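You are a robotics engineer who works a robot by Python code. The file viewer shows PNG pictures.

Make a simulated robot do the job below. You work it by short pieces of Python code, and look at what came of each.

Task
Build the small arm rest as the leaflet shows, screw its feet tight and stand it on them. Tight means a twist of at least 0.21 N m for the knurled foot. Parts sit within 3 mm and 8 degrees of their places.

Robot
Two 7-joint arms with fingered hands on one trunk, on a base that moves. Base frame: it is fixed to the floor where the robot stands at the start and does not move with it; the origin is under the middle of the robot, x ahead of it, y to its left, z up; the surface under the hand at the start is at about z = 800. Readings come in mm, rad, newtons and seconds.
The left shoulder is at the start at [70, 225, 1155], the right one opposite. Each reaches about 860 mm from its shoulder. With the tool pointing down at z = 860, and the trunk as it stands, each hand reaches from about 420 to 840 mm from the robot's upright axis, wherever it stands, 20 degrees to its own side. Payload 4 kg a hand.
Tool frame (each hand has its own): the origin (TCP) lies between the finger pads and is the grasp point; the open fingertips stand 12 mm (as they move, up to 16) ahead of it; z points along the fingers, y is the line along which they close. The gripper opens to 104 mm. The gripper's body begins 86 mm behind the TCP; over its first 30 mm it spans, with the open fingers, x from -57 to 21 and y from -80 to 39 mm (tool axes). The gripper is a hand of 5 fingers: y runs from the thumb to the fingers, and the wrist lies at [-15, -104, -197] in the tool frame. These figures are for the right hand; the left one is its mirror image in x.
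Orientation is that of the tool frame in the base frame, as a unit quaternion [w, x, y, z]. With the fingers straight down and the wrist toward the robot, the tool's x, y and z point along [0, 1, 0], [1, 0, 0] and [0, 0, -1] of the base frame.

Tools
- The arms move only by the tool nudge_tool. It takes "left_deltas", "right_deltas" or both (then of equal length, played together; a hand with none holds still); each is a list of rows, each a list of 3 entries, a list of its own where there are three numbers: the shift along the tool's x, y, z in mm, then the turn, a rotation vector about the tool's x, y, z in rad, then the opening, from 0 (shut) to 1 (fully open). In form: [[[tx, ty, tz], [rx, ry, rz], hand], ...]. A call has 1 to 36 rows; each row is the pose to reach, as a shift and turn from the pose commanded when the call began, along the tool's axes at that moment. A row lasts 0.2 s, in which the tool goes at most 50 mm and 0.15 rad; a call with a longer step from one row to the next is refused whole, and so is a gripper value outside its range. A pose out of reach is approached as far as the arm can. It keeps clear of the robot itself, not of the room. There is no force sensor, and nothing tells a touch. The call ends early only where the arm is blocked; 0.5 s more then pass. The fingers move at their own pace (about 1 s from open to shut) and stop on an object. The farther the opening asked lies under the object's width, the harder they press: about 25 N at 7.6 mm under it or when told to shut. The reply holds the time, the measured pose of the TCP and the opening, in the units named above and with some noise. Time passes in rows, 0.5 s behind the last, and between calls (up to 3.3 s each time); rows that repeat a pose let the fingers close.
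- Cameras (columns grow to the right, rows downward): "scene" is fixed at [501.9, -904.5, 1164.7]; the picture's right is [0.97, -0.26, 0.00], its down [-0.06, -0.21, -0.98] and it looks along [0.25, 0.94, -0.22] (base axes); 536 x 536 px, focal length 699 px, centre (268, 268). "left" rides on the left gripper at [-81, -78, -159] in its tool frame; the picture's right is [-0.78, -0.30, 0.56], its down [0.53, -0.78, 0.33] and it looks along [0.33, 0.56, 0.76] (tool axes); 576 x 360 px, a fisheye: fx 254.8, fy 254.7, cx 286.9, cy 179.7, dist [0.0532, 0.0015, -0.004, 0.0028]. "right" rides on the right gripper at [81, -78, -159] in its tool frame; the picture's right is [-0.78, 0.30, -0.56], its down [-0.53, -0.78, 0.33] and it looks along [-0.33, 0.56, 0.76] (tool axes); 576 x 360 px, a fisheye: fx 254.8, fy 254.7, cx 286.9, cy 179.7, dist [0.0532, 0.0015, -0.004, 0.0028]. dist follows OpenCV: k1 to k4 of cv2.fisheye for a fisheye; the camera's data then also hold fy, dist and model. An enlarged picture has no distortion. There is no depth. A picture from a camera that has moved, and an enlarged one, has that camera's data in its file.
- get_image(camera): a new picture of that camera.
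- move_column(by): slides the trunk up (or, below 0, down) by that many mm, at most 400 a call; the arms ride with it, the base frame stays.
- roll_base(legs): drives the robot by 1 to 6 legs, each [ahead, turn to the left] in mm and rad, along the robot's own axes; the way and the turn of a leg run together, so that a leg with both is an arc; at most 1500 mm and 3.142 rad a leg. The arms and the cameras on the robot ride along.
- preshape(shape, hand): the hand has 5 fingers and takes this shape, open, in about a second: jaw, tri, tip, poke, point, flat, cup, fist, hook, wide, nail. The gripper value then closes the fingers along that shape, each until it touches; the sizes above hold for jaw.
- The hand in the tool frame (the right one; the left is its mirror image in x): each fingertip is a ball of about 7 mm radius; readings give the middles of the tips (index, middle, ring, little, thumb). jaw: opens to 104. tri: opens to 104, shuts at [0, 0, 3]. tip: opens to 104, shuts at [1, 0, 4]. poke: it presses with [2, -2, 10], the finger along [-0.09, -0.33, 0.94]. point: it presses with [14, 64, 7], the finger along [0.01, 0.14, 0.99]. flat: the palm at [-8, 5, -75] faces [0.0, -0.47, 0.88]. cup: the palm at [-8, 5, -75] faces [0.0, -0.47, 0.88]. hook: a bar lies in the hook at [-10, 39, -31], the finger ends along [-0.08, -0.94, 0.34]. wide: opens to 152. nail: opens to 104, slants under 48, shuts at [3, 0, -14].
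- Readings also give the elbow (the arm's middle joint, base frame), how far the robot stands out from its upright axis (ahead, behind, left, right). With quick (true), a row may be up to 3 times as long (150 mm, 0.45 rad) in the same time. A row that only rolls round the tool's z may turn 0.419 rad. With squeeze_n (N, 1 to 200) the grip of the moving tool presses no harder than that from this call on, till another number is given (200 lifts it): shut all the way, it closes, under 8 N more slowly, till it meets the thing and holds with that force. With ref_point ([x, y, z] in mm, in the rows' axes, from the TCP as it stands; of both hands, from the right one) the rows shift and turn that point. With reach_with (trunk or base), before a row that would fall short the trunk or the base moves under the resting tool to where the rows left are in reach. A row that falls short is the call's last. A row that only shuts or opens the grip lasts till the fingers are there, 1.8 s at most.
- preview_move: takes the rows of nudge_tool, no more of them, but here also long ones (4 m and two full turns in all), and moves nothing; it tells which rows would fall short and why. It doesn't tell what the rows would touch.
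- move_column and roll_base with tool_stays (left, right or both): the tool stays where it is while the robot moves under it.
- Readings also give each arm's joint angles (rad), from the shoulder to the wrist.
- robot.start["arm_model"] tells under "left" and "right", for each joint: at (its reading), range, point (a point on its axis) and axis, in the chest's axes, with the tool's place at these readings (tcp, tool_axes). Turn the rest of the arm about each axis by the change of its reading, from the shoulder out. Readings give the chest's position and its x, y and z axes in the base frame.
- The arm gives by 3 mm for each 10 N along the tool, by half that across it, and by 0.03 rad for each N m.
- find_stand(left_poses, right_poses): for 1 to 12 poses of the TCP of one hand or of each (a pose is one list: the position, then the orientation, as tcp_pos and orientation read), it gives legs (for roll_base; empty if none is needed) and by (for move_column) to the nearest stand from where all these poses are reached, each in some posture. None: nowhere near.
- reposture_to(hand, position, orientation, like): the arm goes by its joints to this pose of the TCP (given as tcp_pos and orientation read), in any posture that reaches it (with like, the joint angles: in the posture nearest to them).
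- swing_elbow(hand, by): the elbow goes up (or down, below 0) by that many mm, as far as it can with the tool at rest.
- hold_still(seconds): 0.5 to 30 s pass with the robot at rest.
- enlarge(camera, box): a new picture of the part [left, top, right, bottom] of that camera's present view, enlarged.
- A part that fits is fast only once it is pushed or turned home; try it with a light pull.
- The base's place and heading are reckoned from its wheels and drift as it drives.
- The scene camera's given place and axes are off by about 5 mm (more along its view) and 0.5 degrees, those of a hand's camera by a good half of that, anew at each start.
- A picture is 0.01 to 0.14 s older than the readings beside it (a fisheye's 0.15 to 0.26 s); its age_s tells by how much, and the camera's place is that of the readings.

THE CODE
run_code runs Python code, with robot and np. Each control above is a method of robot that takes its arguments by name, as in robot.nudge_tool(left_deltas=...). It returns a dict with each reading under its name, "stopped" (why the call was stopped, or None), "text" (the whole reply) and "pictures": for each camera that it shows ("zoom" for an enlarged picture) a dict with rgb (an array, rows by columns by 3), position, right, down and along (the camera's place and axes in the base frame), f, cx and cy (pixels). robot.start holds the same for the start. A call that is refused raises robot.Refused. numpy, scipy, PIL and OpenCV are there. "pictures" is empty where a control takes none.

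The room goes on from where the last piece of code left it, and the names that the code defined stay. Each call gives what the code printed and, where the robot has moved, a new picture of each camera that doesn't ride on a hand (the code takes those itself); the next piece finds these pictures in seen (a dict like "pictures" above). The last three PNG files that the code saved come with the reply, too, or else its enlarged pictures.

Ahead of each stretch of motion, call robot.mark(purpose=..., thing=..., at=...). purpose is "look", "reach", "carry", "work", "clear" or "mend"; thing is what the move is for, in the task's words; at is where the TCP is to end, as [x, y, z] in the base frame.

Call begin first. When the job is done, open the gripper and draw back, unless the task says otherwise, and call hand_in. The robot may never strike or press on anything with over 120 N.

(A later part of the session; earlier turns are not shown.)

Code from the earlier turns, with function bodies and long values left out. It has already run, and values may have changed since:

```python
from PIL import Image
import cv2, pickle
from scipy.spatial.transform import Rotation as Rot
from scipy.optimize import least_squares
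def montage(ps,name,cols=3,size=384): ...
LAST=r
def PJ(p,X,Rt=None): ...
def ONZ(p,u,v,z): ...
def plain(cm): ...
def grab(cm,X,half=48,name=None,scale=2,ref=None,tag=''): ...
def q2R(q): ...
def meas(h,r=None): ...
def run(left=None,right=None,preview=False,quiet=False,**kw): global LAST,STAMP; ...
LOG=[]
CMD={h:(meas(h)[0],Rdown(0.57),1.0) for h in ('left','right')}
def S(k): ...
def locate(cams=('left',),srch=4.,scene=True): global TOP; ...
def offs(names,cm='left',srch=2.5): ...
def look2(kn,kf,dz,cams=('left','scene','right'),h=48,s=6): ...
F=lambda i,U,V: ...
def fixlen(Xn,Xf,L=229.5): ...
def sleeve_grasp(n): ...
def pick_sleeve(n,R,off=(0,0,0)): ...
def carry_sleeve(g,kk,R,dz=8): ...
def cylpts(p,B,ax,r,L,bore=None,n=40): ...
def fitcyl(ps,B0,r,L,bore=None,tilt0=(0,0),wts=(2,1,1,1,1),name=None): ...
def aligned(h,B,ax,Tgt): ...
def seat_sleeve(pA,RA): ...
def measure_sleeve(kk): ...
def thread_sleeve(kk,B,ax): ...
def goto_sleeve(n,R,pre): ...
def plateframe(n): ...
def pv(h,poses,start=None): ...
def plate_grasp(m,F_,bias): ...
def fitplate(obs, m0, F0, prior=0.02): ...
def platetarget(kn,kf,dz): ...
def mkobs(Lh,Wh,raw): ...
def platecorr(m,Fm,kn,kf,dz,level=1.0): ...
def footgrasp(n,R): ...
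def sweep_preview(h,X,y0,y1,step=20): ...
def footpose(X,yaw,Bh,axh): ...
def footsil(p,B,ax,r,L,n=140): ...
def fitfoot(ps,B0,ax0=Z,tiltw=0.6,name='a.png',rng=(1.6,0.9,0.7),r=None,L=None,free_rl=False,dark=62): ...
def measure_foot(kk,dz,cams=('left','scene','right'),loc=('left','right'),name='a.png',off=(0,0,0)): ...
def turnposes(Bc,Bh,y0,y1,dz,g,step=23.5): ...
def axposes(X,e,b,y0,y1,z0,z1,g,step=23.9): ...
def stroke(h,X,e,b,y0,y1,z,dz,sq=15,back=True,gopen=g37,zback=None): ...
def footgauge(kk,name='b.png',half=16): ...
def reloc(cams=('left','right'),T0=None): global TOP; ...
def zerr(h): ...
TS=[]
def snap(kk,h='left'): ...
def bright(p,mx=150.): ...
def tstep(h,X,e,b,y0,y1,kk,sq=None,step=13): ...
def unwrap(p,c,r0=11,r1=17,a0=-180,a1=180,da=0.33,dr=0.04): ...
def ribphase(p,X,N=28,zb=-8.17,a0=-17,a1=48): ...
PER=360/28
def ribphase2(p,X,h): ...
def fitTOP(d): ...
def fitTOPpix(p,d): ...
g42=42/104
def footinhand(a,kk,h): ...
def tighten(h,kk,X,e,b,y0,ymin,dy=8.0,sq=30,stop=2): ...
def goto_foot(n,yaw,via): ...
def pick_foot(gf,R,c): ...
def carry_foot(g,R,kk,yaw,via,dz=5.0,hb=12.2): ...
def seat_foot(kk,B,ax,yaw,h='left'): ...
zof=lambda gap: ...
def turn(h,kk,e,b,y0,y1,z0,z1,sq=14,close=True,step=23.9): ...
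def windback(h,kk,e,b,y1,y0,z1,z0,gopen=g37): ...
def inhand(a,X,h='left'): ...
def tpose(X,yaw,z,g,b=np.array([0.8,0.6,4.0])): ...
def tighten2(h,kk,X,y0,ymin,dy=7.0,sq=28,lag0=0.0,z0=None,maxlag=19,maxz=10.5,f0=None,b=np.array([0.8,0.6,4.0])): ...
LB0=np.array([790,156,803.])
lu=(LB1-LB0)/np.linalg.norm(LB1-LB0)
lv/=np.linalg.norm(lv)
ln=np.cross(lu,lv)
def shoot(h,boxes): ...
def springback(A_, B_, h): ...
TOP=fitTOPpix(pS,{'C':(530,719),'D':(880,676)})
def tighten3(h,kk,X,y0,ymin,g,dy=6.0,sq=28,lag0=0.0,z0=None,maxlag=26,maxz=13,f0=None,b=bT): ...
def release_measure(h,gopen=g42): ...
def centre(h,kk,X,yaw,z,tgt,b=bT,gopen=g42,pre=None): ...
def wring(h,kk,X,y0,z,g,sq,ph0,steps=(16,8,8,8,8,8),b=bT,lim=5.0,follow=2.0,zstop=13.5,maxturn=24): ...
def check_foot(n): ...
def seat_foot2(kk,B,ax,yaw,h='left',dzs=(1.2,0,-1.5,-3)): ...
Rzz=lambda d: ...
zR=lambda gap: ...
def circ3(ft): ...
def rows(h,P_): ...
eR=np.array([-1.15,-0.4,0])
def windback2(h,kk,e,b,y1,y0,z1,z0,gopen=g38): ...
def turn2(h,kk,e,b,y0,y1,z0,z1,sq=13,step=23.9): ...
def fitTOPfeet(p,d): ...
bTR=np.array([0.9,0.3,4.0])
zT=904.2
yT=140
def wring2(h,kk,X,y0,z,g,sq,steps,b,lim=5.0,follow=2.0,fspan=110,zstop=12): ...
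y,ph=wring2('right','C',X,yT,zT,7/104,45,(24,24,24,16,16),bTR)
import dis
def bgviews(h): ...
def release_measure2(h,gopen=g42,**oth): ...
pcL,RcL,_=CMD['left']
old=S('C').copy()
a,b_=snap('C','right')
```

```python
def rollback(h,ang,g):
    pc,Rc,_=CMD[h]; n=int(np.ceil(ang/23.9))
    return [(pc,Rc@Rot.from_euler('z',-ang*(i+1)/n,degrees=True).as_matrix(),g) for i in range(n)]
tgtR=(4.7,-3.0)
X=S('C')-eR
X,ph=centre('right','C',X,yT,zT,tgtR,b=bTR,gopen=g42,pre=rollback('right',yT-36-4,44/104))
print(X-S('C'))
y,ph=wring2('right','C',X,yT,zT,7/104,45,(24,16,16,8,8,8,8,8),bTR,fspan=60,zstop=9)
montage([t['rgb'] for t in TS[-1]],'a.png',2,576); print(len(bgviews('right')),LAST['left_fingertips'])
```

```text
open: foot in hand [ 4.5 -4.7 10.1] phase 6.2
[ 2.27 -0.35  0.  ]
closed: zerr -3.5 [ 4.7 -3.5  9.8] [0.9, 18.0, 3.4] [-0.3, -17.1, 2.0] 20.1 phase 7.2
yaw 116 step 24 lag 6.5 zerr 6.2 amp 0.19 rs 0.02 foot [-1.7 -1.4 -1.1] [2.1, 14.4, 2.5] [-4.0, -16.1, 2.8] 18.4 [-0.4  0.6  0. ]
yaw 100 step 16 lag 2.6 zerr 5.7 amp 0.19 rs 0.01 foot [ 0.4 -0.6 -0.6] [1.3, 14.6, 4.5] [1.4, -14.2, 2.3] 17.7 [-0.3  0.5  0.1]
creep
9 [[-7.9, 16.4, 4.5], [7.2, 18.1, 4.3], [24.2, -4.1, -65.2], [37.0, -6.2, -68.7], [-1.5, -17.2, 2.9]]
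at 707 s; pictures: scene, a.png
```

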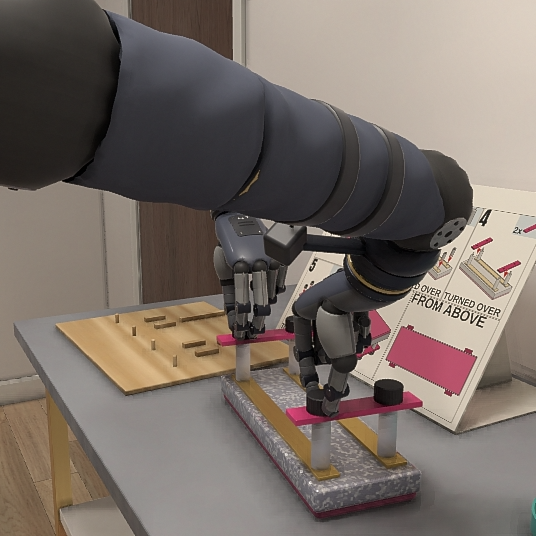

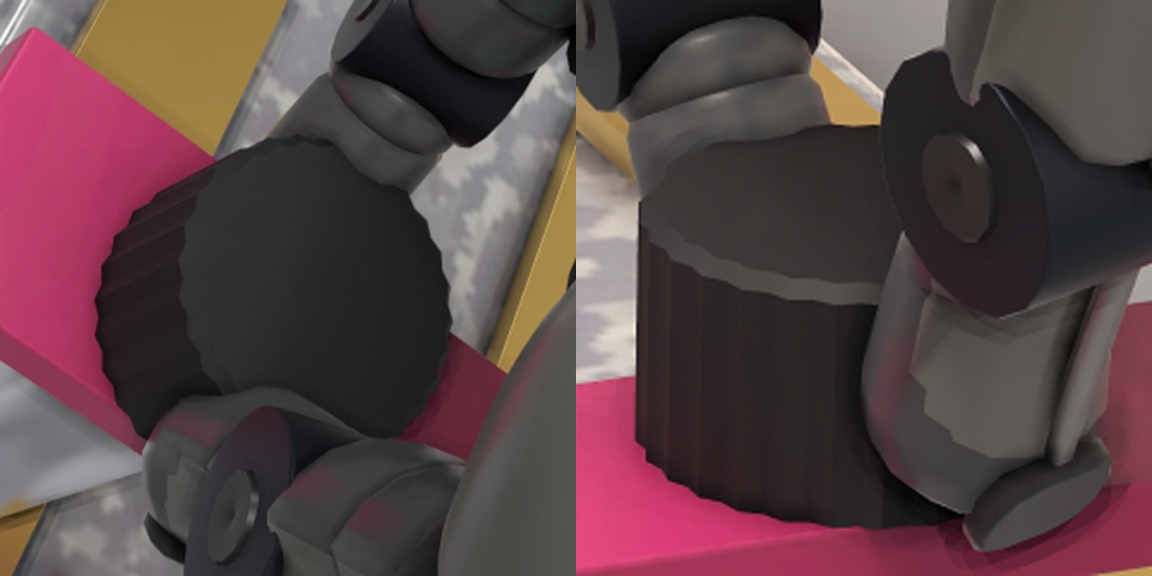

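```python
def more(h,kk,X,y,z,g,b,steps,ph0,zstop=10,lim=4.5):
    f0=None
    for dy in steps:
        n=int(np.ceil(dy/8.4)); P_=[tpose(X,y-dy*(i+1)/n,z,g,b) for i in range(n)]; y-=dy
        run(**{h:P_+[P_[-1]]},quiet=True)
        a,b_=snap(kk,h); ph,am,rs,f=footinhand(a,kk,h); ft=LAST[h+'_fingertips']
        lag=(dy-(ph0-ph)+2)%PER-2; ph0=ph
        print('yaw %.0f step %d lag %.1f zerr %.1f amp %.2f rs %.2f'%(y,dy,lag,zerr(h),am,rs),'foot',np.round(f[:2]-tgtR,1),ft[0],ft[4],LAST[h+'_grip_width'],np.round(meas(h)[0]-CMD[h][0],1))
        if abs(f[0]-tgtR[0])>lim or min(ft[0][2],ft[4][2])<-1.5 or LAST[h+'_grip_width']<14: print('creep'); break
        if zerr(h)>=zstop: print('enough'); break
    return y,ph0
y,ph=more('right','C',X,y,zT,7/104,bTR-np.array([1.4,0,0]),(8,8,8,8,8),ph)
montage([t['rgb'] for t in TS[-1]],'a.png',2,576); print(len(bgviews('right')),LAST['left_fingertips'])
```

```text
yaw 92 step 8 lag -0.2 zerr 1.1 amp 0.19 rs 0.02 foot [ 0.8 -1.6] [1.3, 14.6, 4.5] [1.4, -14.2, 2.3] 17.7 [-0.6  1.3 -0.9]
yaw 84 step 8 lag 2.3 zerr 4.7 amp 0.19 rs 0.01 foot [ 0.3 -0.9] [1.2, 14.0, 2.9] [3.0, -14.9, 2.1] 17.3 [-0.2  1.  -0.9]
yaw 76 step 8 lag 8.1 zerr -0.3 amp 0.19 rs 0.02 foot [-2.  -2.2] [1.2, 13.5, 3.4] [-1.7, -15.5, 2.2] 12.7 [0.3 0.6 0.8]
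creep
12 [[-8.0, 17.2, 2.6], [9.1, 17.3, 4.0], [25.1, -5.7, -63.7], [36.2, -6.8, -67.2], [-1.8, -14.0, 2.8]]
at 709 s; pictures: scene, a.png
```

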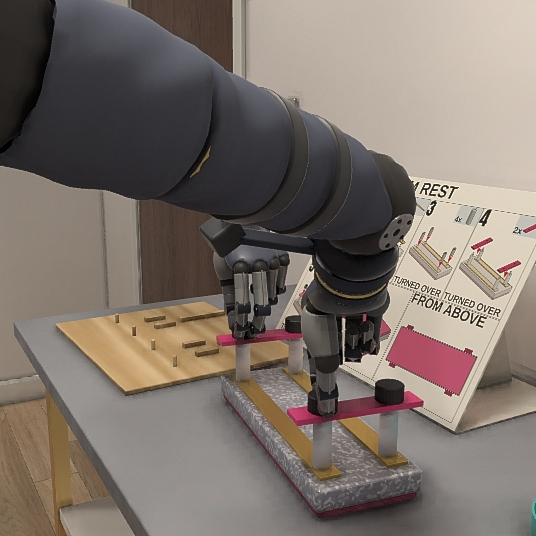

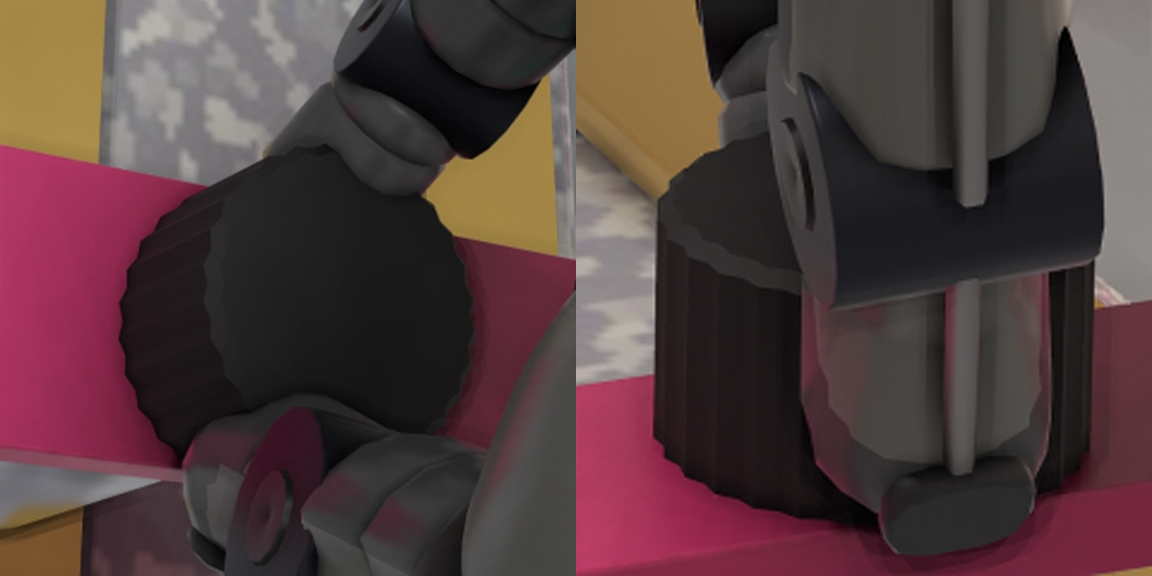

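```python
def more(h,kk,X,y,z,g,b,steps,ph0,zstop=10,lim=4.5):
    for dy in steps:
        n=int(np.ceil(dy/8.4)); P_=[tpose(X,y-dy*(i+1)/n,z,g,b) for i in range(n)]; y-=dy
        run(**{h:P_+[P_[-1]]},quiet=True)
        a,b_=snap(kk,h); ph,am,rs,f=footinhand(a,kk,h); ft=LAST[h+'_fingertips']
        lag=(dy-(ph0-ph)+2)%PER-2; ph0=ph
        print('yaw %.0f step %d lag %.1f zerr %.1f amp %.2f rs %.2f'%(y,dy,lag,zerr(h),am,rs),'foot',np.round(f[:2]-tgtR,1),ft[0],ft[4],LAST[h+'_grip_width'],np.round(meas(h)[0]-CMD[h][0],1))
        if abs(f[0]-tgtR[0])>lim or min(ft[0][2],ft[4][2])<-1.5 or LAST[h+'_grip_width']<10: print('creep'); break
        if zerr(h)>=zstop: print('enough'); break
    return y,ph0
y,ph=more('right','C',X,y,zT,7/104,bTR-np.array([1.8,0,0]),(8,8,8),ph)
montage([t['rgb'] for t in TS[-1]],'a.png',2,576); print(len(bgviews('right')),LAST['left_fingertips'])
```

```text
yaw 68 step 8 lag 7.5 zerr 7.6 amp 0.19 rs 0.01 foot [-3.3 -1.7] [1.3, 13.1, 4.2] [-4.2, -14.9, 2.3] 12.9 [-1.1  2.9 -1.5]
yaw 60 step 8 lag 9.4 zerr 9.9 amp 0.19 rs 0.01 foot [-1.7 -2.1] [1.3, 13.1, 4.2] [-1.2, -15.2, 2.2] 13.2 [-1.   2.4 -1.2]
yaw 52 step 8 lag 0.8 zerr -1.2 amp 0.19 rs 0.01 foot [ 4.3 -2.2] [0.6, 11.9, 4.1] [3.7, -16.9, 3.2] 11.9 [-0.4  0.1  0.5]
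9 [[-8.7, 15.4, 3.7], [9.1, 14.7, 3.9], [25.5, -7.0, -60.3], [36.6, -7.8, -64.4], [-1.0, -17.1, 2.8]]
at 712 s; pictures: scene, a.png
```

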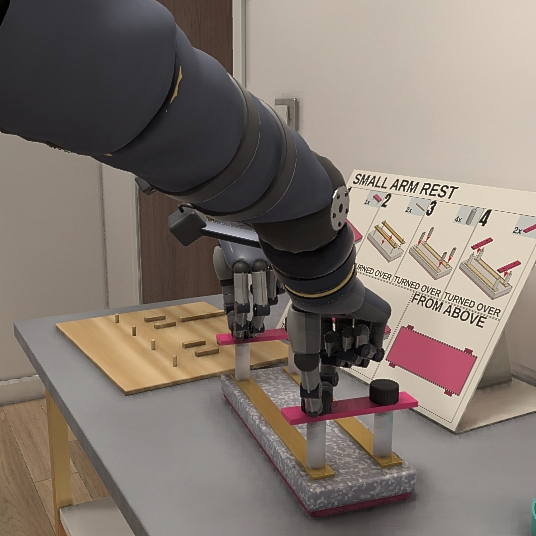

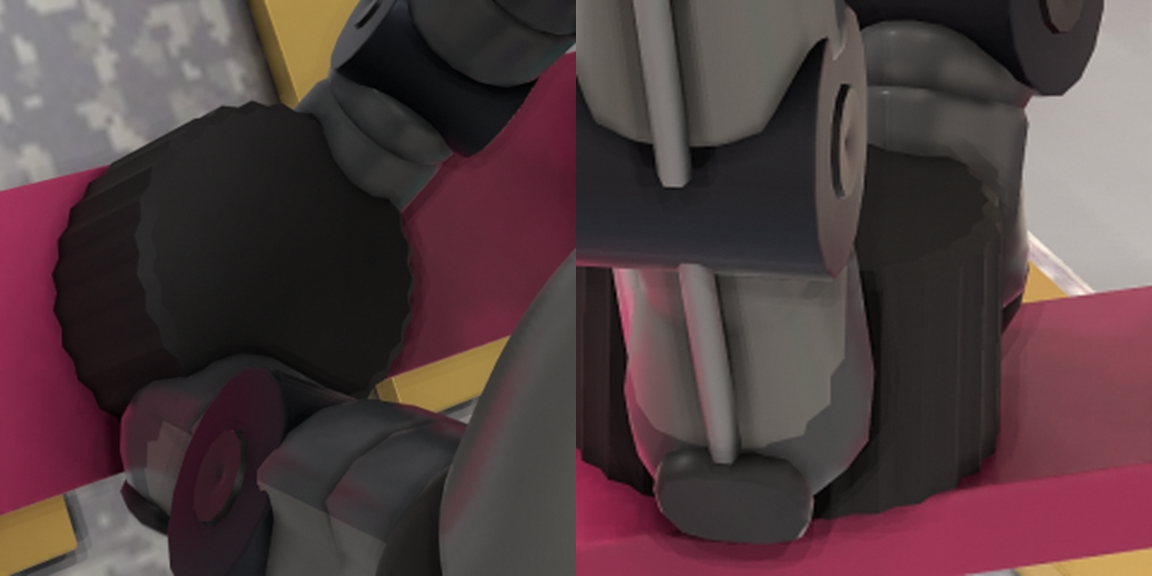

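```python
x=release_measure2('right',46/104)
old=S('C').copy(); locate(('left','right'),srch=9); print(S('C')-old)
a,b_=snap('C','right'); r_=footinhand(a,'C','right'); print(r_,'rel',(r_[0]-np.degrees(TOP[2]))%PER)
aA=grab('left',S('A'),32); 
montage([a['rgb'],b_['rgb'],aA['rgb']],'a.png',2,576); print(LAST['left_fingertips'])
```

```text
9 reading before/after -1.2 3.2
n 357 cam shift [-0.19  0.71  1.52] rot mrad [-0.8  0.4  1.4] sd [0.02 0.02 0.04] res 0.012
tcp shift [-0.26  0.75  1.47] torque -0.05
top [  3.85  -4.73 261.59] n {'scene': 11, 'left': 25, 'right': 26} rms 0.68 cam [ 0.05 -3.32 -0.49 -0.27  0.3  -0.98 -0.57  0.88 -1.06  0.19  1.42  0.64]
[-4.87  0.96  0.  ]
(np.float64(7.795705088057445), np.float64(0.193454511751355), np.float64(0.016575033271301276), array([ 8.35, -6.21, 11.71])) rel 5.664903092524562
[[-8.7, 15.4, 3.7], [9.1, 14.7, 3.9], [25.4, -7.2, -57.2], [36.1, -8.1, -63.0], [-1.0, -17.1, 2.8]]
at 714 s; pictures: scene, a.png
```

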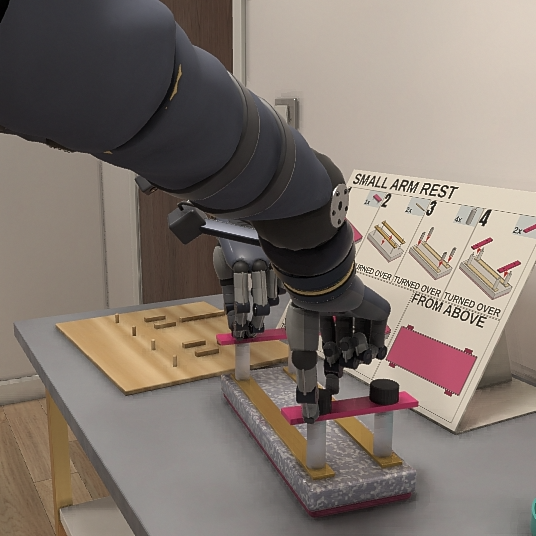

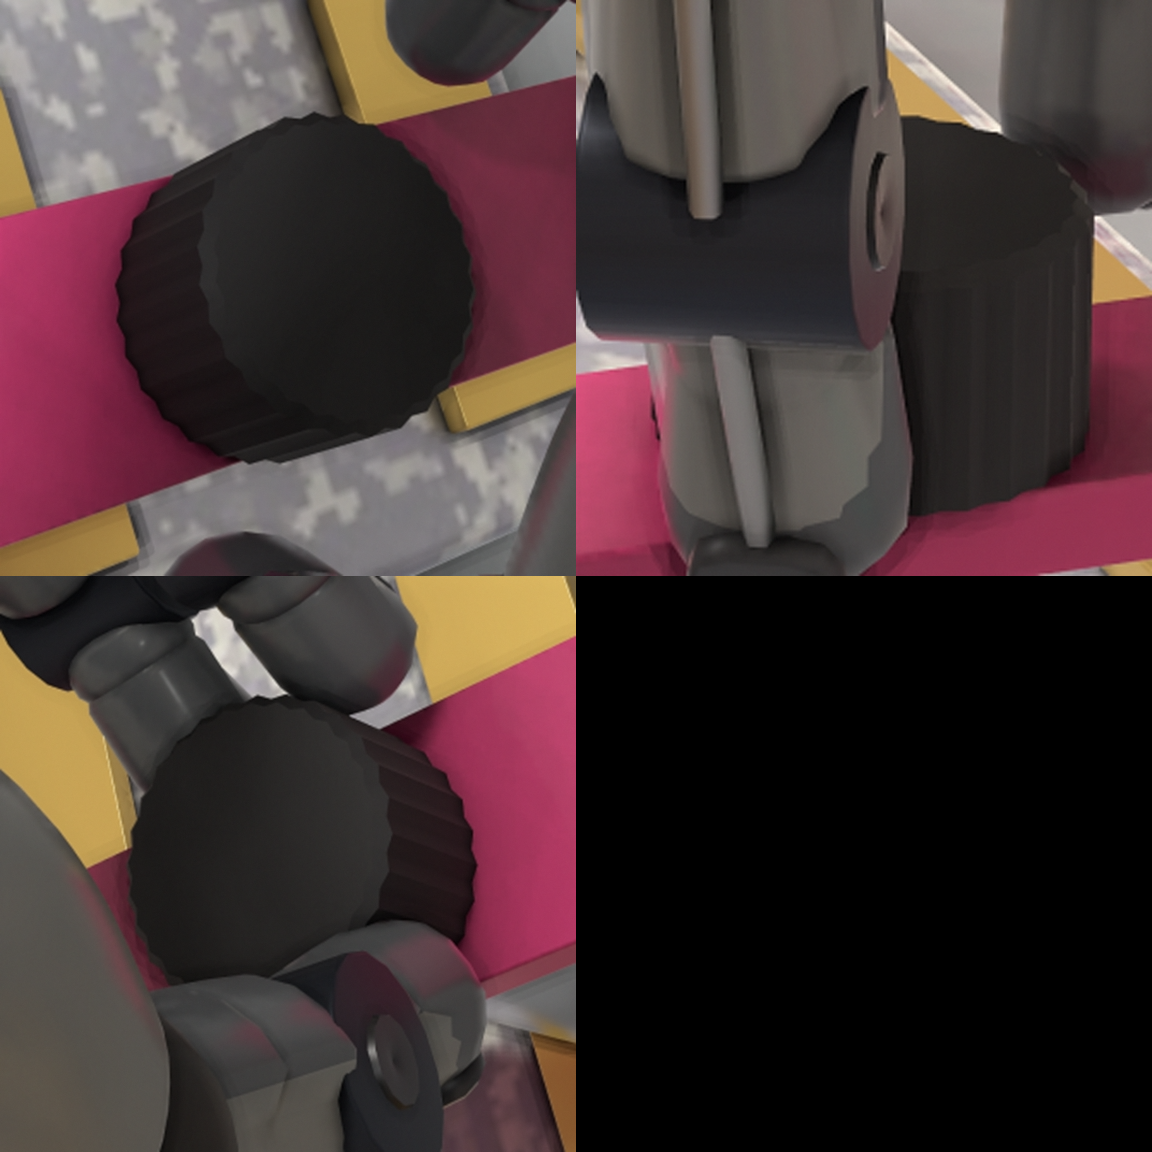

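```python
yT2=32
X=S('C')-eR
pre=[tpose(X,yy,zT,44/104,bTR) for yy in (46,39)]
X,ph=centre('right','C',X,yT2,zT,tgtR,b=bTR,gopen=g42,pre=pre); print(X-S('C'))
def close_(h,kk,X,y0,z,g,sq,b):
    pg=tpose(X,y0,z,g42,b)
    run(**{h:[pg,(pg[0],pg[1],g)]},squeeze_n=sq,quiet=True)
    a=grab(h,S(kk),32); ph0,am,rs,f0=footinhand(a,kk,h); ft=LAST[h+'_fingertips']
    print('closed: zerr %.1f'%zerr(h),np.round(f0[:2]-tgtR,1),ft[0],ft[4],LAST[h+'_grip_width'],'phase %.1f'%ph0); return ph0
ph=close_('right','C',X,yT2,zT,7/104,45,bTR)
y,ph=more('right','C',X,yT2,zT,7/104,bTR-np.array([1.0,0,0]),(16,),ph)
y,ph=more('right','C',X,y,zT,7/104,bTR-np.array([1.8,0,0]),(8,8),ph,zstop=9)
ref=plain('right'); montage([t['rgb'] for t in TS[-1]]+[ref['rgb']],'a.png',2,576); print(len(bgviews('right')),LAST['left_fingertips'])
```

```text
open: foot in hand [ 5.7 -3.8  9.6] phase 7.8
[0.18 0.7  0.  ]
closed: zerr 6.3 [-1.  -2.7] [1.4, 12.0, 2.8] [0.3, -16.0, 1.9] 14.5 phase 0.5
yaw 16 step 16 lag 2.9 zerr 6.2 amp 0.19 rs 0.03 foot [-2.  -2.9] [0.9, 10.4, 3.4] [-3.7, -16.6, 2.6] 13.9 [-0.8  0.8 -0.9]
yaw 8 step 8 lag 6.9 zerr 7.6 amp 0.19 rs 0.02 foot [-2.7 -3.8] [0.9, 10.4, 3.4] [-5.5, -16.8, 2.1] 13.6 [-0.6  0.5 -0.3]
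yaw 0 step 8 lag 10.0 zerr 2.9 amp 0.19 rs 0.02 foot [-2.2 -3.8] [0.9, 10.4, 3.4] [-3.5, -17.4, 1.8] 13.3 [0.1 0.7 0.1]
2 [[-8.7, 15.3, 4.0], [8.7, 16.3, 3.1], [24.9, -6.6, -56.2], [36.1, -8.1, -63.0], [0.2, -17.6, 3.0]]
at 721 s; pictures: scene, a.png
```

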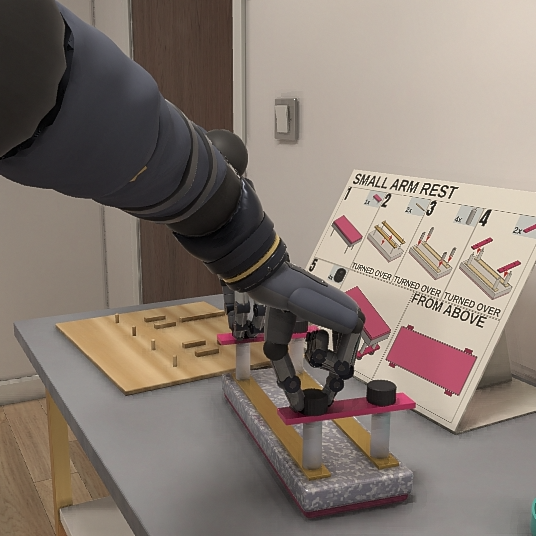

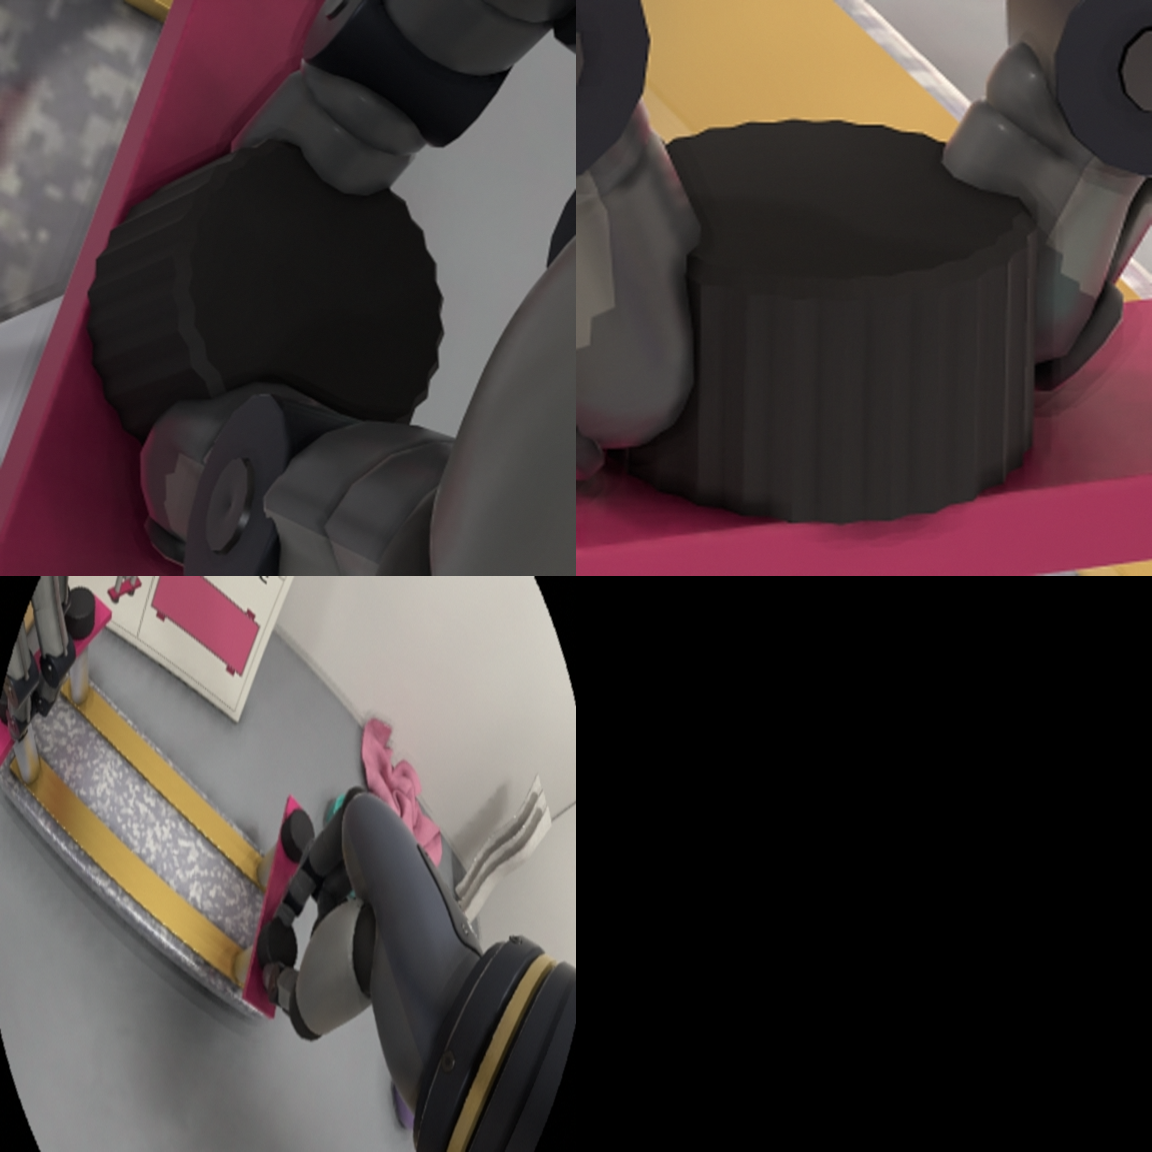

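```python
def camrot(h,n=12):
    out=[]
    for i in range(n):
        p=robot.get_image(camera=h)['pictures'][h]; out.append(np.r_[p['position'],p['right'],p['along']])
    return np.array(out)
o=camrot('right',6); print(np.round(o,4))
ref=plain('right'); Image.fromarray(ref['rgb']).resize((1152,720),Image.LANCZOS).save('a.png')
```

```text
[[ 618.2  -249.5  1060.8     0.28   -0.78    0.56    0.57   -0.33   -0.75]
 [ 618.2  -249.5  1060.8     0.28   -0.78    0.56    0.57   -0.33   -0.75]
 [ 618.2  -249.5  1060.8     0.28   -0.78    0.56    0.57   -0.33   -0.75]
 [ 618.2  -249.5  1060.8     0.28   -0.78    0.56    0.57   -0.33   -0.75]
 [ 618.2  -249.5  1060.8     0.28   -0.78    0.56    0.57   -0.33   -0.75]
 [ 618.2  -249.5  1060.8     0.28   -0.78    0.56    0.57   -0.33   -0.75]]
at 721 s; pictures: a.png
```

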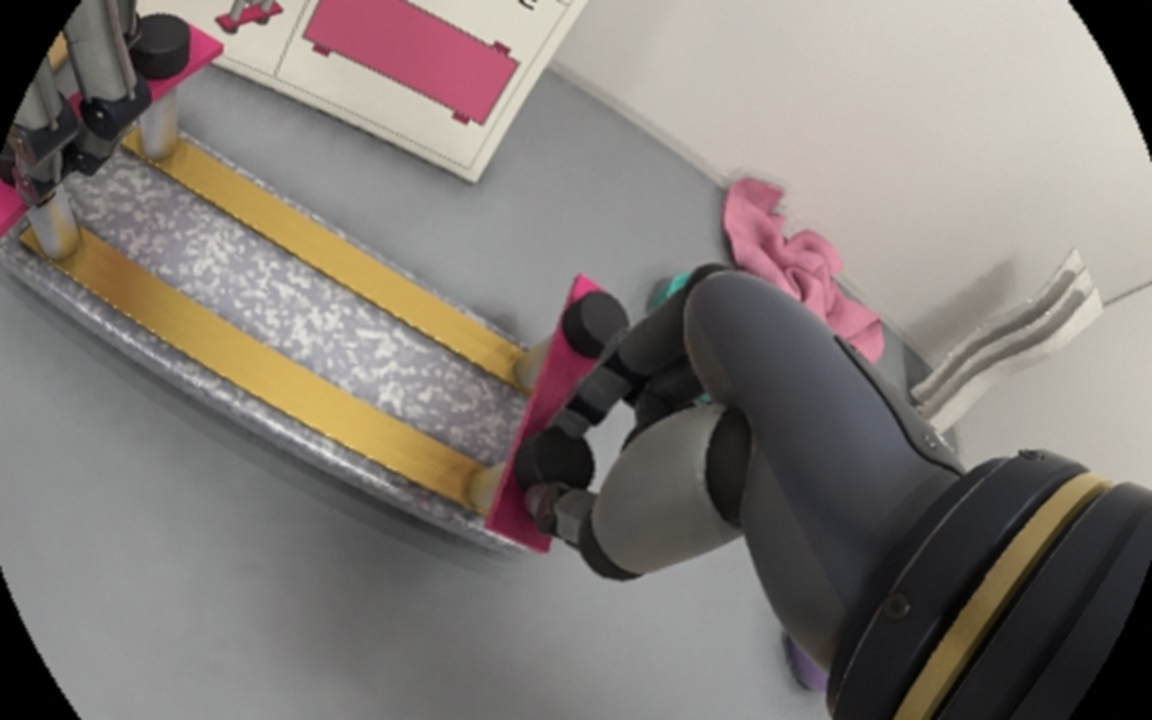

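```python
XCL=[ONZ(ref,np.array([378,108.]),812),ONZ(ref,np.array([410,132.]),815)]; print(np.round(XCL))
def bg3(h):
    ref=plain(h); out=[]
    Xs=[('L',LB0+lu*s_+lv*t_) for s_,t_ in [(40,130),(110,150),(200,150),(290,150),(370,150),(160,240),(260,240),(360,240),(385,30),(260,45),(330,90),(400,120),(330,200),(200,60),(390,70)]]+[('T',x) for x in XCL]
    for k,X_ in Xs:
        u,v=PJ(ref,X_)
        if 30<u<546 and 20<v<340:
            w=ref['rgb'][int(v)-18:int(v)+18,int(u)-18:int(u)+18]
            if np.median(w.mean(2))>100: out.append((k,[int(u)-19,int(v)-19,int(u)+19,int(v)+19]))
    return out
def springback3(A_,B_,kinds):
    o0=np.array(A_[0]['position'],float); Dn=[];XX=[];kk_=[]
    for pa,pb,kd in zip(A_[1],B_[1],kinds):
        ga,gb=[cv2.cvtColor(p['rgb'],cv2.COLOR_RGB2GRAY) for p in (pa,pb)]
        pts=cv2.goodFeaturesToTrack(ga,80,0.03,18,blockSize=9)
        if pts is None: continue
        q,ok,er=cv2.calcOpticalFlowPyrLK(ga,gb,pts,None,winSize=(51,51),maxLevel=4)
        back,ok2,_=cv2.calcOpticalFlowPyrLK(gb,ga,q,None,winSize=(51,51),maxLevel=4)
        Rm_=np.array([pa['right'],pa['down'],pa['along']],float)
        for (u,v),(u2,v2),k,bk in zip(pts[:,0],q[:,0],ok[:,0],back[:,0]):
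            win=ga[max(0,int(v)-25):int(v)+25,max(0,int(u)-25):int(u)+25]
            if not k or np.hypot(bk[0]-u,bk[1]-v)>0.3 or win.mean()<100 or np.percentile(win,90)-np.percentile(win,10)<14: continue
            d=Rm_.T@np.array([(u-pa['cx'])/pa['f'],(v-pa['cy'])/pa['f'],1]); d2=Rm_.T@np.array([(u2-pa['cx'])/pa['f'],(v2-pa['cy'])/pa['f'],1])
            if kd=='L':
                X=o0+d*((LB0-o0)@ln)/(d@ln); s_,t_=(X-LB0)@lu,(X-LB0)@lv
                if not(3<s_<415 and 0<t_<300): continue
            else: X=o0+d*(815-o0[2])/d[2]
            XX.append(X); Dn.append(d2/np.linalg.norm(d2)); kk_.append(kd)
    XX=np.array(XX);Dn=np.array(Dn)
    def res(x):
        d=XX-(o0+x[:3]); d/=np.linalg.norm(d,axis=1)[:,None]; return ((Rot.from_rotvec(x[3:]*1e-3).inv().apply(d)-Dn)*1e3).ravel()
    s=least_squares(res,np.zeros(6),loss='soft_l1',f_scale=0.1); J=s.jac; sd=np.sqrt(np.diag(np.linalg.inv(J.T@J)))*np.median(np.abs(s.fun))*1.5
    print('n',kk_.count('L'),kk_.count('T'),'cam shift',np.round(s.x[:3],2),'rot mrad',np.round(s.x[3:],1),'sd',np.round(sd[3:],2),'res',np.round(np.median(np.abs(s.fun)),3))
    return s.x
def release3(h,gopen=46/104):
    global RA3
    bb=bg3(h); bx_=[b for k,b in bb]; A_=shoot(h,bx_); zA=zerr(h); pc,Rc,g=CMD[h]
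    run(**{h:[(pc,Rc,gopen)]*3},quiet=True)
    B_=shoot(h,bx_); print(len(bx_),'reading before/after %.1f %.1f'%(zA,zerr(h))); RA3=(A_,B_,[k for k,b in bb])
    x=springback3(*RA3); off=np.array(A_[0]['position'])-meas(h)[0]
    print('tcp shift',np.round(x[:3]-np.cross(x[3:]*1e-3,off),2),'torque %.2f'%(-x[5]*1e-3/0.03)); return x
def more(h,kk,X,y,z,g,b,steps,ph0,zstop=10,lim=4.5):
    for dy in steps:
        n=int(np.ceil(dy/8.4)); P_=[tpose(X,y-dy*(i+1)/n,z,g,b) for i in range(n)]; y-=dy
        run(**{h:P_+[P_[-1]]},quiet=True)
        a,b_=snap(kk,h); ph,am,rs,f=footinhand(a,kk,h); ft=LAST[h+'_fingertips']
        t=(ph0-ph+1.5)%PER-1.5; ph0=ph
        print('yaw %.0f step %d turned %.1f zerr %.1f amp %.2f rs %.2f'%(y,dy,t,zerr(h),am,rs),'foot',np.round(f[:2]-tgtR,1),ft[0],ft[4],LAST[h+'_grip_width'],np.round(meas(h)[0]-CMD[h][0],1))
        if abs(f[0]-tgtR[0])>lim or min(ft[0][2],ft[4][2])<-1.5 or LAST[h+'_grip_width']<10: print('creep'); break
        if zerr(h)>=zstop: print('enough'); break
    return y,ph0
print(bg3('right'))
y,ph=more('right','C',X,y,zT,7/104,bTR-np.array([2.2,0,0]),(5,5,5),ph,zstop=8.5)
print(bg3('right')); montage([t['rgb'] for t in TS[-1]]+[plain('right')['rgb']],'a.png',2,576)
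```

```text
Traceback (most recent call last):
  File "code237", line 1, in <module>
    XCL=[ONZ(ref,np.array([378,108.]),812),ONZ(ref,np.array([410,132.]),815)]; print(np.round(XCL))
         ~~~^^^^^^^^^^^^^^^^^^^^^^^^^^^^^^
TypeError: ONZ() missing 1 required positional argument: 'z'
at 721 s; pictures: none, as the robot has not moved
```

```python
XCL=[ONZ(ref,378,108,812),ONZ(ref,410,132,815)]; print(np.round(XCL))
def bg3(h):
    ref=plain(h); out=[]
    Xs=[('L',LB0+lu*s_+lv*t_) for s_,t_ in [(40,130),(110,150),(200,150),(290,150),(370,150),(160,240),(260,240),(360,240),(385,30),(260,45),(330,90),(400,120),(330,200),(200,60),(390,70)]]+[('T',x) for x in XCL]
    for k,X_ in Xs:
        u,v=PJ(ref,X_)
        if 30<u<546 and 20<v<340:
            w=ref['rgb'][int(v)-18:int(v)+18,int(u)-18:int(u)+18]
            if np.median(w.mean(2))>100: out.append((k,[int(u)-19,int(v)-19,int(u)+19,int(v)+19]))
    return out
def springback3(A_,B_,kinds):
    o0=np.array(A_[0]['position'],float); Dn=[];XX=[];kk_=[]
    for pa,pb,kd in zip(A_[1],B_[1],kinds):
        ga,gb=[cv2.cvtColor(p['rgb'],cv2.COLOR_RGB2GRAY) for p in (pa,pb)]
        pts=cv2.goodFeaturesToTrack(ga,80,0.03,18,blockSize=9)
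        if pts is None: continue
        q,ok,er=cv2.calcOpticalFlowPyrLK(ga,gb,pts,None,winSize=(51,51),maxLevel=4)
        back,ok2,_=cv2.calcOpticalFlowPyrLK(gb,ga,q,None,winSize=(51,51),maxLevel=4)
        Rm_=np.array([pa['right'],pa['down'],pa['along']],float)
        for (u,v),(u2,v2),k,bk in zip(pts[:,0],q[:,0],ok[:,0],back[:,0]):
            win=ga[max(0,int(v)-25):int(v)+25,max(0,int(u)-25):int(u)+25]
            if not k or np.hypot(bk[0]-u,bk[1]-v)>0.3 or win.mean()<100 or np.percentile(win,90)-np.percentile(win,10)<14: continue
            d=Rm_.T@np.array([(u-pa['cx'])/pa['f'],(v-pa['cy'])/pa['f'],1]); d2=Rm_.T@np.array([(u2-pa['cx'])/pa['f'],(v2-pa['cy'])/pa['f'],1])
            if kd=='L':
                X=o0+d*((LB0-o0)@ln)/(d@ln); s_,t_=(X-LB0)@lu,(X-LB0)@lv
                if not(3<s_<415 and 0<t_<300): continue
            else: X=o0+d*(815-o0[2])/d[2]
            XX.append(X); Dn.append(d2/np.linalg.norm(d2)); kk_.append(kd)
    XX=np.array(XX);Dn=np.array(Dn)
    def res(x):
        d=XX-(o0+x[:3]); d/=np.linalg.norm(d,axis=1)[:,None]; return ((Rot.from_rotvec(x[3:]*1e-3).inv().apply(d)-Dn)*1e3).ravel()
    s=least_squares(res,np.zeros(6),loss='soft_l1',f_scale=0.1); J=s.jac; sd=np.sqrt(np.diag(np.linalg.inv(J.T@J)))*np.median(np.abs(s.fun))*1.5
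    print('n',kk_.count('L'),kk_.count('T'),'cam shift',np.round(s.x[:3],2),'rot mrad',np.round(s.x[3:],1),'sd',np.round(sd[3:],2),'res',np.round(np.median(np.abs(s.fun)),3))
    return s.x
def release3(h,gopen=46/104):
    global RA3
    bb=bg3(h); bx_=[b for k,b in bb]; A_=shoot(h,bx_); zA=zerr(h); pc,Rc,g=CMD[h]
    run(**{h:[(pc,Rc,gopen)]*3},quiet=True)
    B_=shoot(h,bx_); print(len(bx_),'reading before/after %.1f %.1f'%(zA,zerr(h))); RA3=(A_,B_,[k for k,b in bb])
    x=springback3(*RA3); off=np.array(A_[0]['position'])-meas(h)[0]
    print('tcp shift',np.round(x[:3]-np.cross(x[3:]*1e-3,off),2),'torque %.2f'%(-x[5]*1e-3/0.03)); return x
def more(h,kk,X,y,z,g,b,steps,ph0,zstop=10,lim=4.5):
    for dy in steps:
        n=int(np.ceil(dy/8.4)); P_=[tpose(X,y-dy*(i+1)/n,z,g,b) for i in range(n)]; y-=dy
        run(**{h:P_+[P_[-1]]},quiet=True)
        a,b_=snap(kk,h); ph,am,rs,f=footinhand(a,kk,h); ft=LAST[h+'_fingertips']
        t=(ph0-ph+1.5)%PER-1.5; ph0=ph
        print('yaw %.0f step %d turned %.1f zerr %.1f amp %.2f rs %.2f'%(y,dy,t,zerr(h),am,rs),'foot',np.round(f[:2]-tgtR,1),ft[0],ft[4],LAST[h+'_grip_width'],np.round(meas(h)[0]-CMD[h][0],1))
        if abs(f[0]-tgtR[0])>lim or min(ft[0][2],ft[4][2])<-1.5 or LAST[h+'_grip_width']<10: print('creep'); break
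        if zerr(h)>=zstop: print('enough'); break
    return y,ph0
print(bg3('right'))
y,ph=more('right','C',X,y,zT,7/104,bTR-np.array([2.2,0,0]),(5,5,5),ph,zstop=8.5)
print(bg3('right')); montage([t['rgb'] for t in TS[-1]]+[plain('right')['rgb']],'a.png',2,576)
```

```text
[[1144. -521.  812.]
 [1176. -652.  815.]]
[('L', [207, 47, 245, 85]), ('L', [225, 23, 263, 61]), ('T', [358, 89, 396, 127]), ('T', [390, 113, 428, 151])]
yaw -5 step 5 turned -1.2 zerr 0.9 amp 0.19 rs 0.02 foot [-3.5 -3.8] [0.9, 10.4, 3.4] [-5.6, -16.5, 2.7] 13.2 [-0.1  0.6  0. ]
yaw -10 step 5 turned 1.9 zerr 3.2 amp 0.18 rs 0.02 foot [-4.5 -3.6] [1.5, 10.2, 3.2] [-7.9, -17.2, 2.1] 14.1 [-0.   0.  -0.8]
yaw -15 step 5 turned -0.4 zerr 3.7 amp 0.18 rs 0.03 foot [-5.1 -4. ] [1.6, 8.9, 2.8] [-9.2, -16.7, 2.1] 11.5 [ 0.1 -0.4 -0.7]
creep
[('L', [164, 40, 202, 78]), ('L', [68, 7, 106, 45]), ('L', [178, 11, 216, 49]), ('T', [324, 48, 362, 86]), ('T', [359, 66, 397, 104])]
at 723 s; pictures: scene, a.png
```

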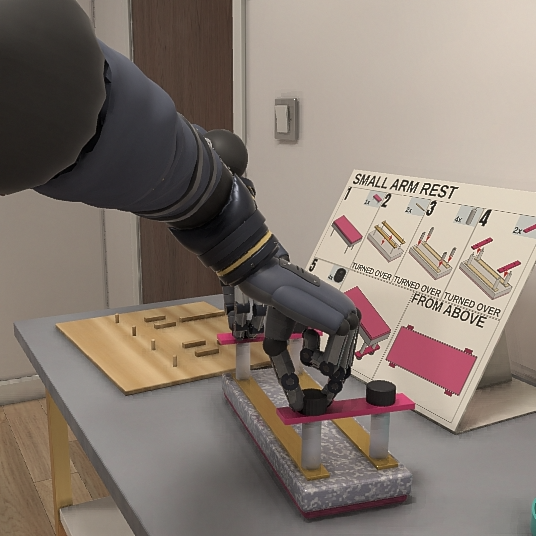

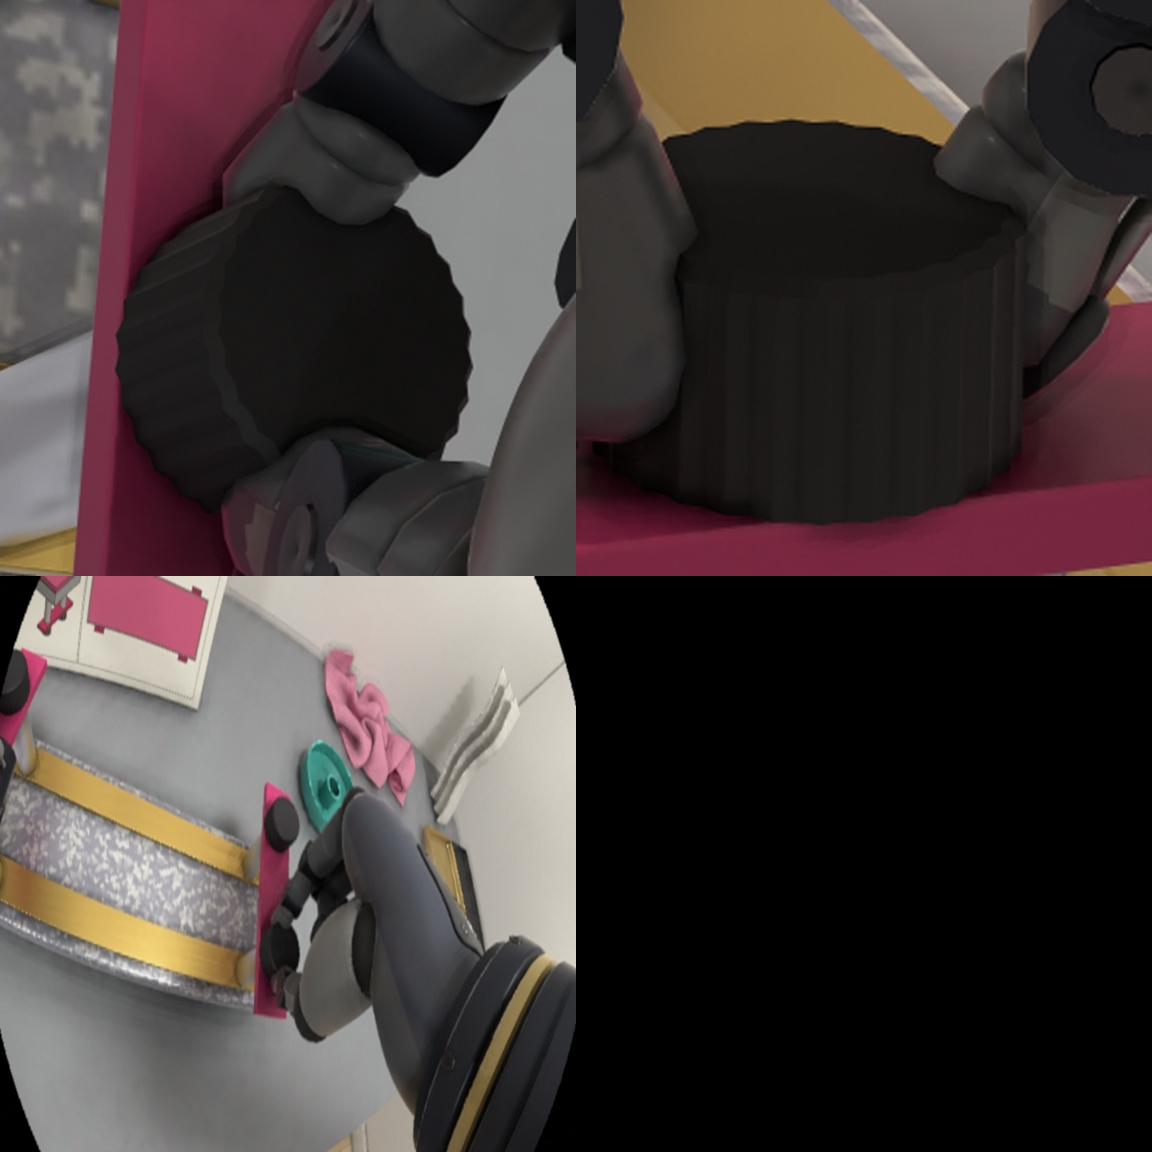

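```python
x=release3('right')
old=S('C').copy(); locate(('left',),srch=7); print(S('C')-old)
a,b_=snap('C','right'); r_=footinhand(a,'C','right'); print(r_,'rel',(r_[0]-np.degrees(TOP[2]))%PER)
montage([a['rgb'],b_['rgb']],'a.png',2,576); print(LAST['left_fingertips'])
```

```text
5 reading before/after 3.7 0.8
n 33 120 cam shift [-0.25  0.65  1.49] rot mrad [-1.5  3.2  0.3] sd [0.11 0.19 0.05] res 0.069
tcp shift [-0.73  0.43  1.44] torque -0.01
top [  0.75  -6.65 235.65] n {'scene': 4, 'left': 25} rms 0.85 cam [-0.07 -3.23 -0.56 -0.14  0.47 -0.86]
[-6.13 -1.23  0.  ]
(np.float64(11.309534951340364), np.float64(0.1713949110970595), np.float64(0.037507690034297436), array([-0.01, -8.48,  9.38])) rel 10.664955669361154
[[-8.7, 15.3, 4.0], [8.7, 15.7, 4.8], [24.9, -6.6, -56.2], [36.1, -8.1, -63.0], [-0.6, -16.7, 3.1]]
at 725 s; pictures: scene, a.png
```

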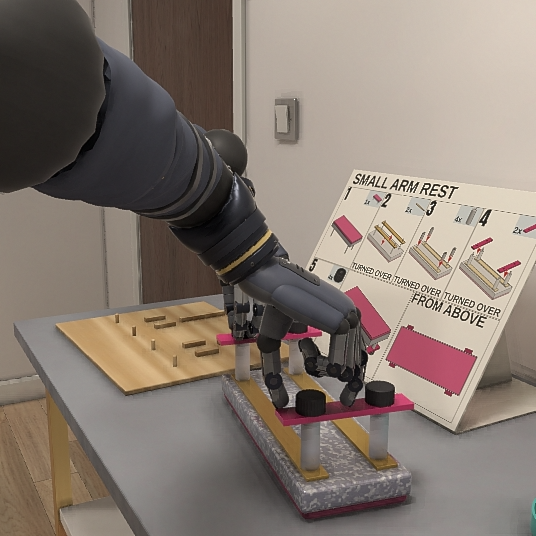

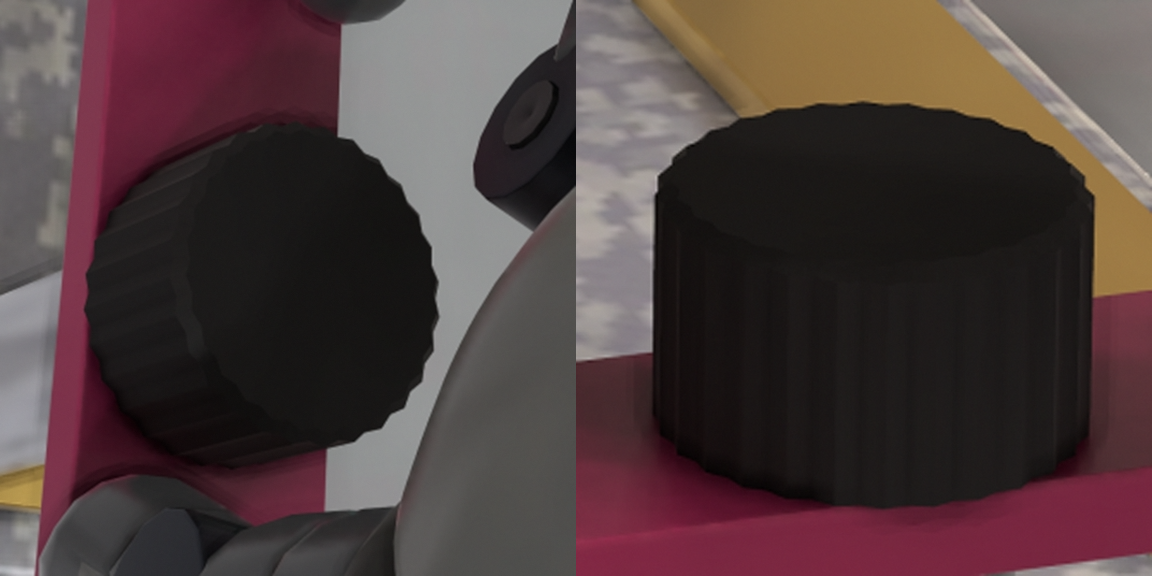

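```python
def yawof(R): return np.degrees(np.arctan2(R[1,1],R[0,1]))
for st,cm,r in LOG:
    if r.get('left_shape')=='tip' and cm['left'][2]<0.2:
        R=q2R(r['left_orientation']); ze=Rot.from_matrix(R@cm['left'][1].T).as_rotvec()[2]*1e3
        ft=r['left_fingertips']
        print('%.0f yaw %.0f g %.0f w %.1f'%(r['time_s'],yawof(cm['left'][1]),cm['left'][2]*104,r['left_grip_width']),ft[0],ft[4],'z %.1f'%r['left_tcp_pos'][2],'zerr %.1f'%ze,np.round(np.array(r['left_tcp_pos'])-cm['left'][0],1))
```

```text
416 yaw 28 g 20 w 22.0 [-0.8, 15.9, 2.3] [-0.7, -15.9, 1.6] z 903.0 zerr -0.1 [-0.2  1.3 -0.6]
418 yaw 22 g 20 w 24.0 [-1.0, 16.8, 3.6] [-1.6, -16.1, 2.8] z 904.7 zerr 0.3 [-0.7  1.1  1.1]
418 yaw 16 g 20 w 23.2 [-0.5, 17.5, 2.8] [-1.6, -16.1, 2.8] z 904.9 zerr 4.6 [-0.4  0.8  1.3]
419 yaw 10 g 20 w 23.1 [-0.3, 17.0, 3.9] [-2.4, -15.4, 2.4] z 905.0 zerr 6.8 [-0.7  1.3  1.4]
420 yaw 4 g 20 w 23.1 [-0.2, 18.9, 4.0] [-2.4, -15.4, 2.4] z 905.4 zerr 12.3 [-0.6  1.6  1.8]
421 yaw -2 g 20 w 23.2 [-0.2, 18.9, 4.0] [-1.9, -16.4, 2.2] z 903.9 zerr 6.7 [1.1 2.9 0.3]
426 yaw 28 g 8 w 16.9 [0.2, 14.9, 3.8] [-0.1, -15.9, 1.3] z 903.5 zerr -1.9 [-0.4 -1.2  0.1]
427 yaw 14 g 8 w 16.9 [0.2, 14.9, 3.8] [-4.2, -15.0, 2.5] z 904.2 zerr 3.9 [0.  0.8 0.8]
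428 yaw 4 g 8 w 16.2 [0.2, 14.9, 3.8] [-6.6, -14.6, 1.1] z 904.6 zerr 8.0 [1.2 0.9 1.2]
429 yaw -4 g 8 w 16.2 [0.2, 14.9, 3.8] [-6.6, -14.6, 1.1] z 904.6 zerr 10.4 [1.6 0.4 1.2]
434 yaw 34 g 7 w 16.4 [-1.8, 13.9, 3.5] [1.8, -15.8, 2.0] z 904.1 zerr -3.6 [-0.9 -0.3  0.7]
436 yaw 18 g 7 w 17.0 [-1.4, 13.4, 2.9] [-2.4, -16.4, 1.9] z 904.2 zerr 2.4 [-1.7 -0.3  0.8]
436 yaw 10 g 7 w 15.8 [-1.6, 13.6, 3.5] [-3.8, -14.8, 1.4] z 903.7 zerr 8.1 [-0.6  0.3  0.3]
437 yaw 2 g 7 w 15.9 [0.4, 13.5, 3.0] [-5.5, -14.8, 3.3] z 904.9 zerr 11.8 [-0.6  1.2  1.5]
438 yaw -6 g 7 w 16.1 [-0.1, 14.5, 3.7] [-5.5, -14.8, 3.3] z 904.2 zerr 10.0 [0.1 0.  0.8]
438 yaw -14 g 7 w 16.3 [-0.1, 14.5, 3.7] [-3.4, -14.8, 1.7] z 904.2 zerr 13.4 [-0.1 -0.5  0.8]
439 yaw -22 g 7 w 16.4 [0.3, 15.2, 4.1] [-4.8, -15.0, 1.6] z 904.5 zerr 14.2 [-0.1  0.9  1.1]
446 yaw 34 g 7 w 20.3 [-1.5, 17.9, 4.1] [-0.6, -16.9, 1.0] z 904.0 zerr -3.6 [-0.5  0.4  0.6]
448 yaw 18 g 7 w 16.9 [-0.8, 14.0, 3.2] [-3.5, -16.1, 2.3] z 904.2 zerr 4.1 [-0.1 -1.4  0.8]
449 yaw 10 g 7 w 16.9 [0.5, 14.0, 4.0] [-5.5, -15.5, 2.3] z 904.7 zerr 5.2 [ 0.5 -0.1  1.3]
450 yaw 2 g 7 w 16.3 [0.5, 14.0, 4.0] [-5.5, -15.5, 2.3] z 903.8 zerr 16.0 [-0.6  2.   0.4]
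at 725 s; pictures: none, as the robot has not moved
```

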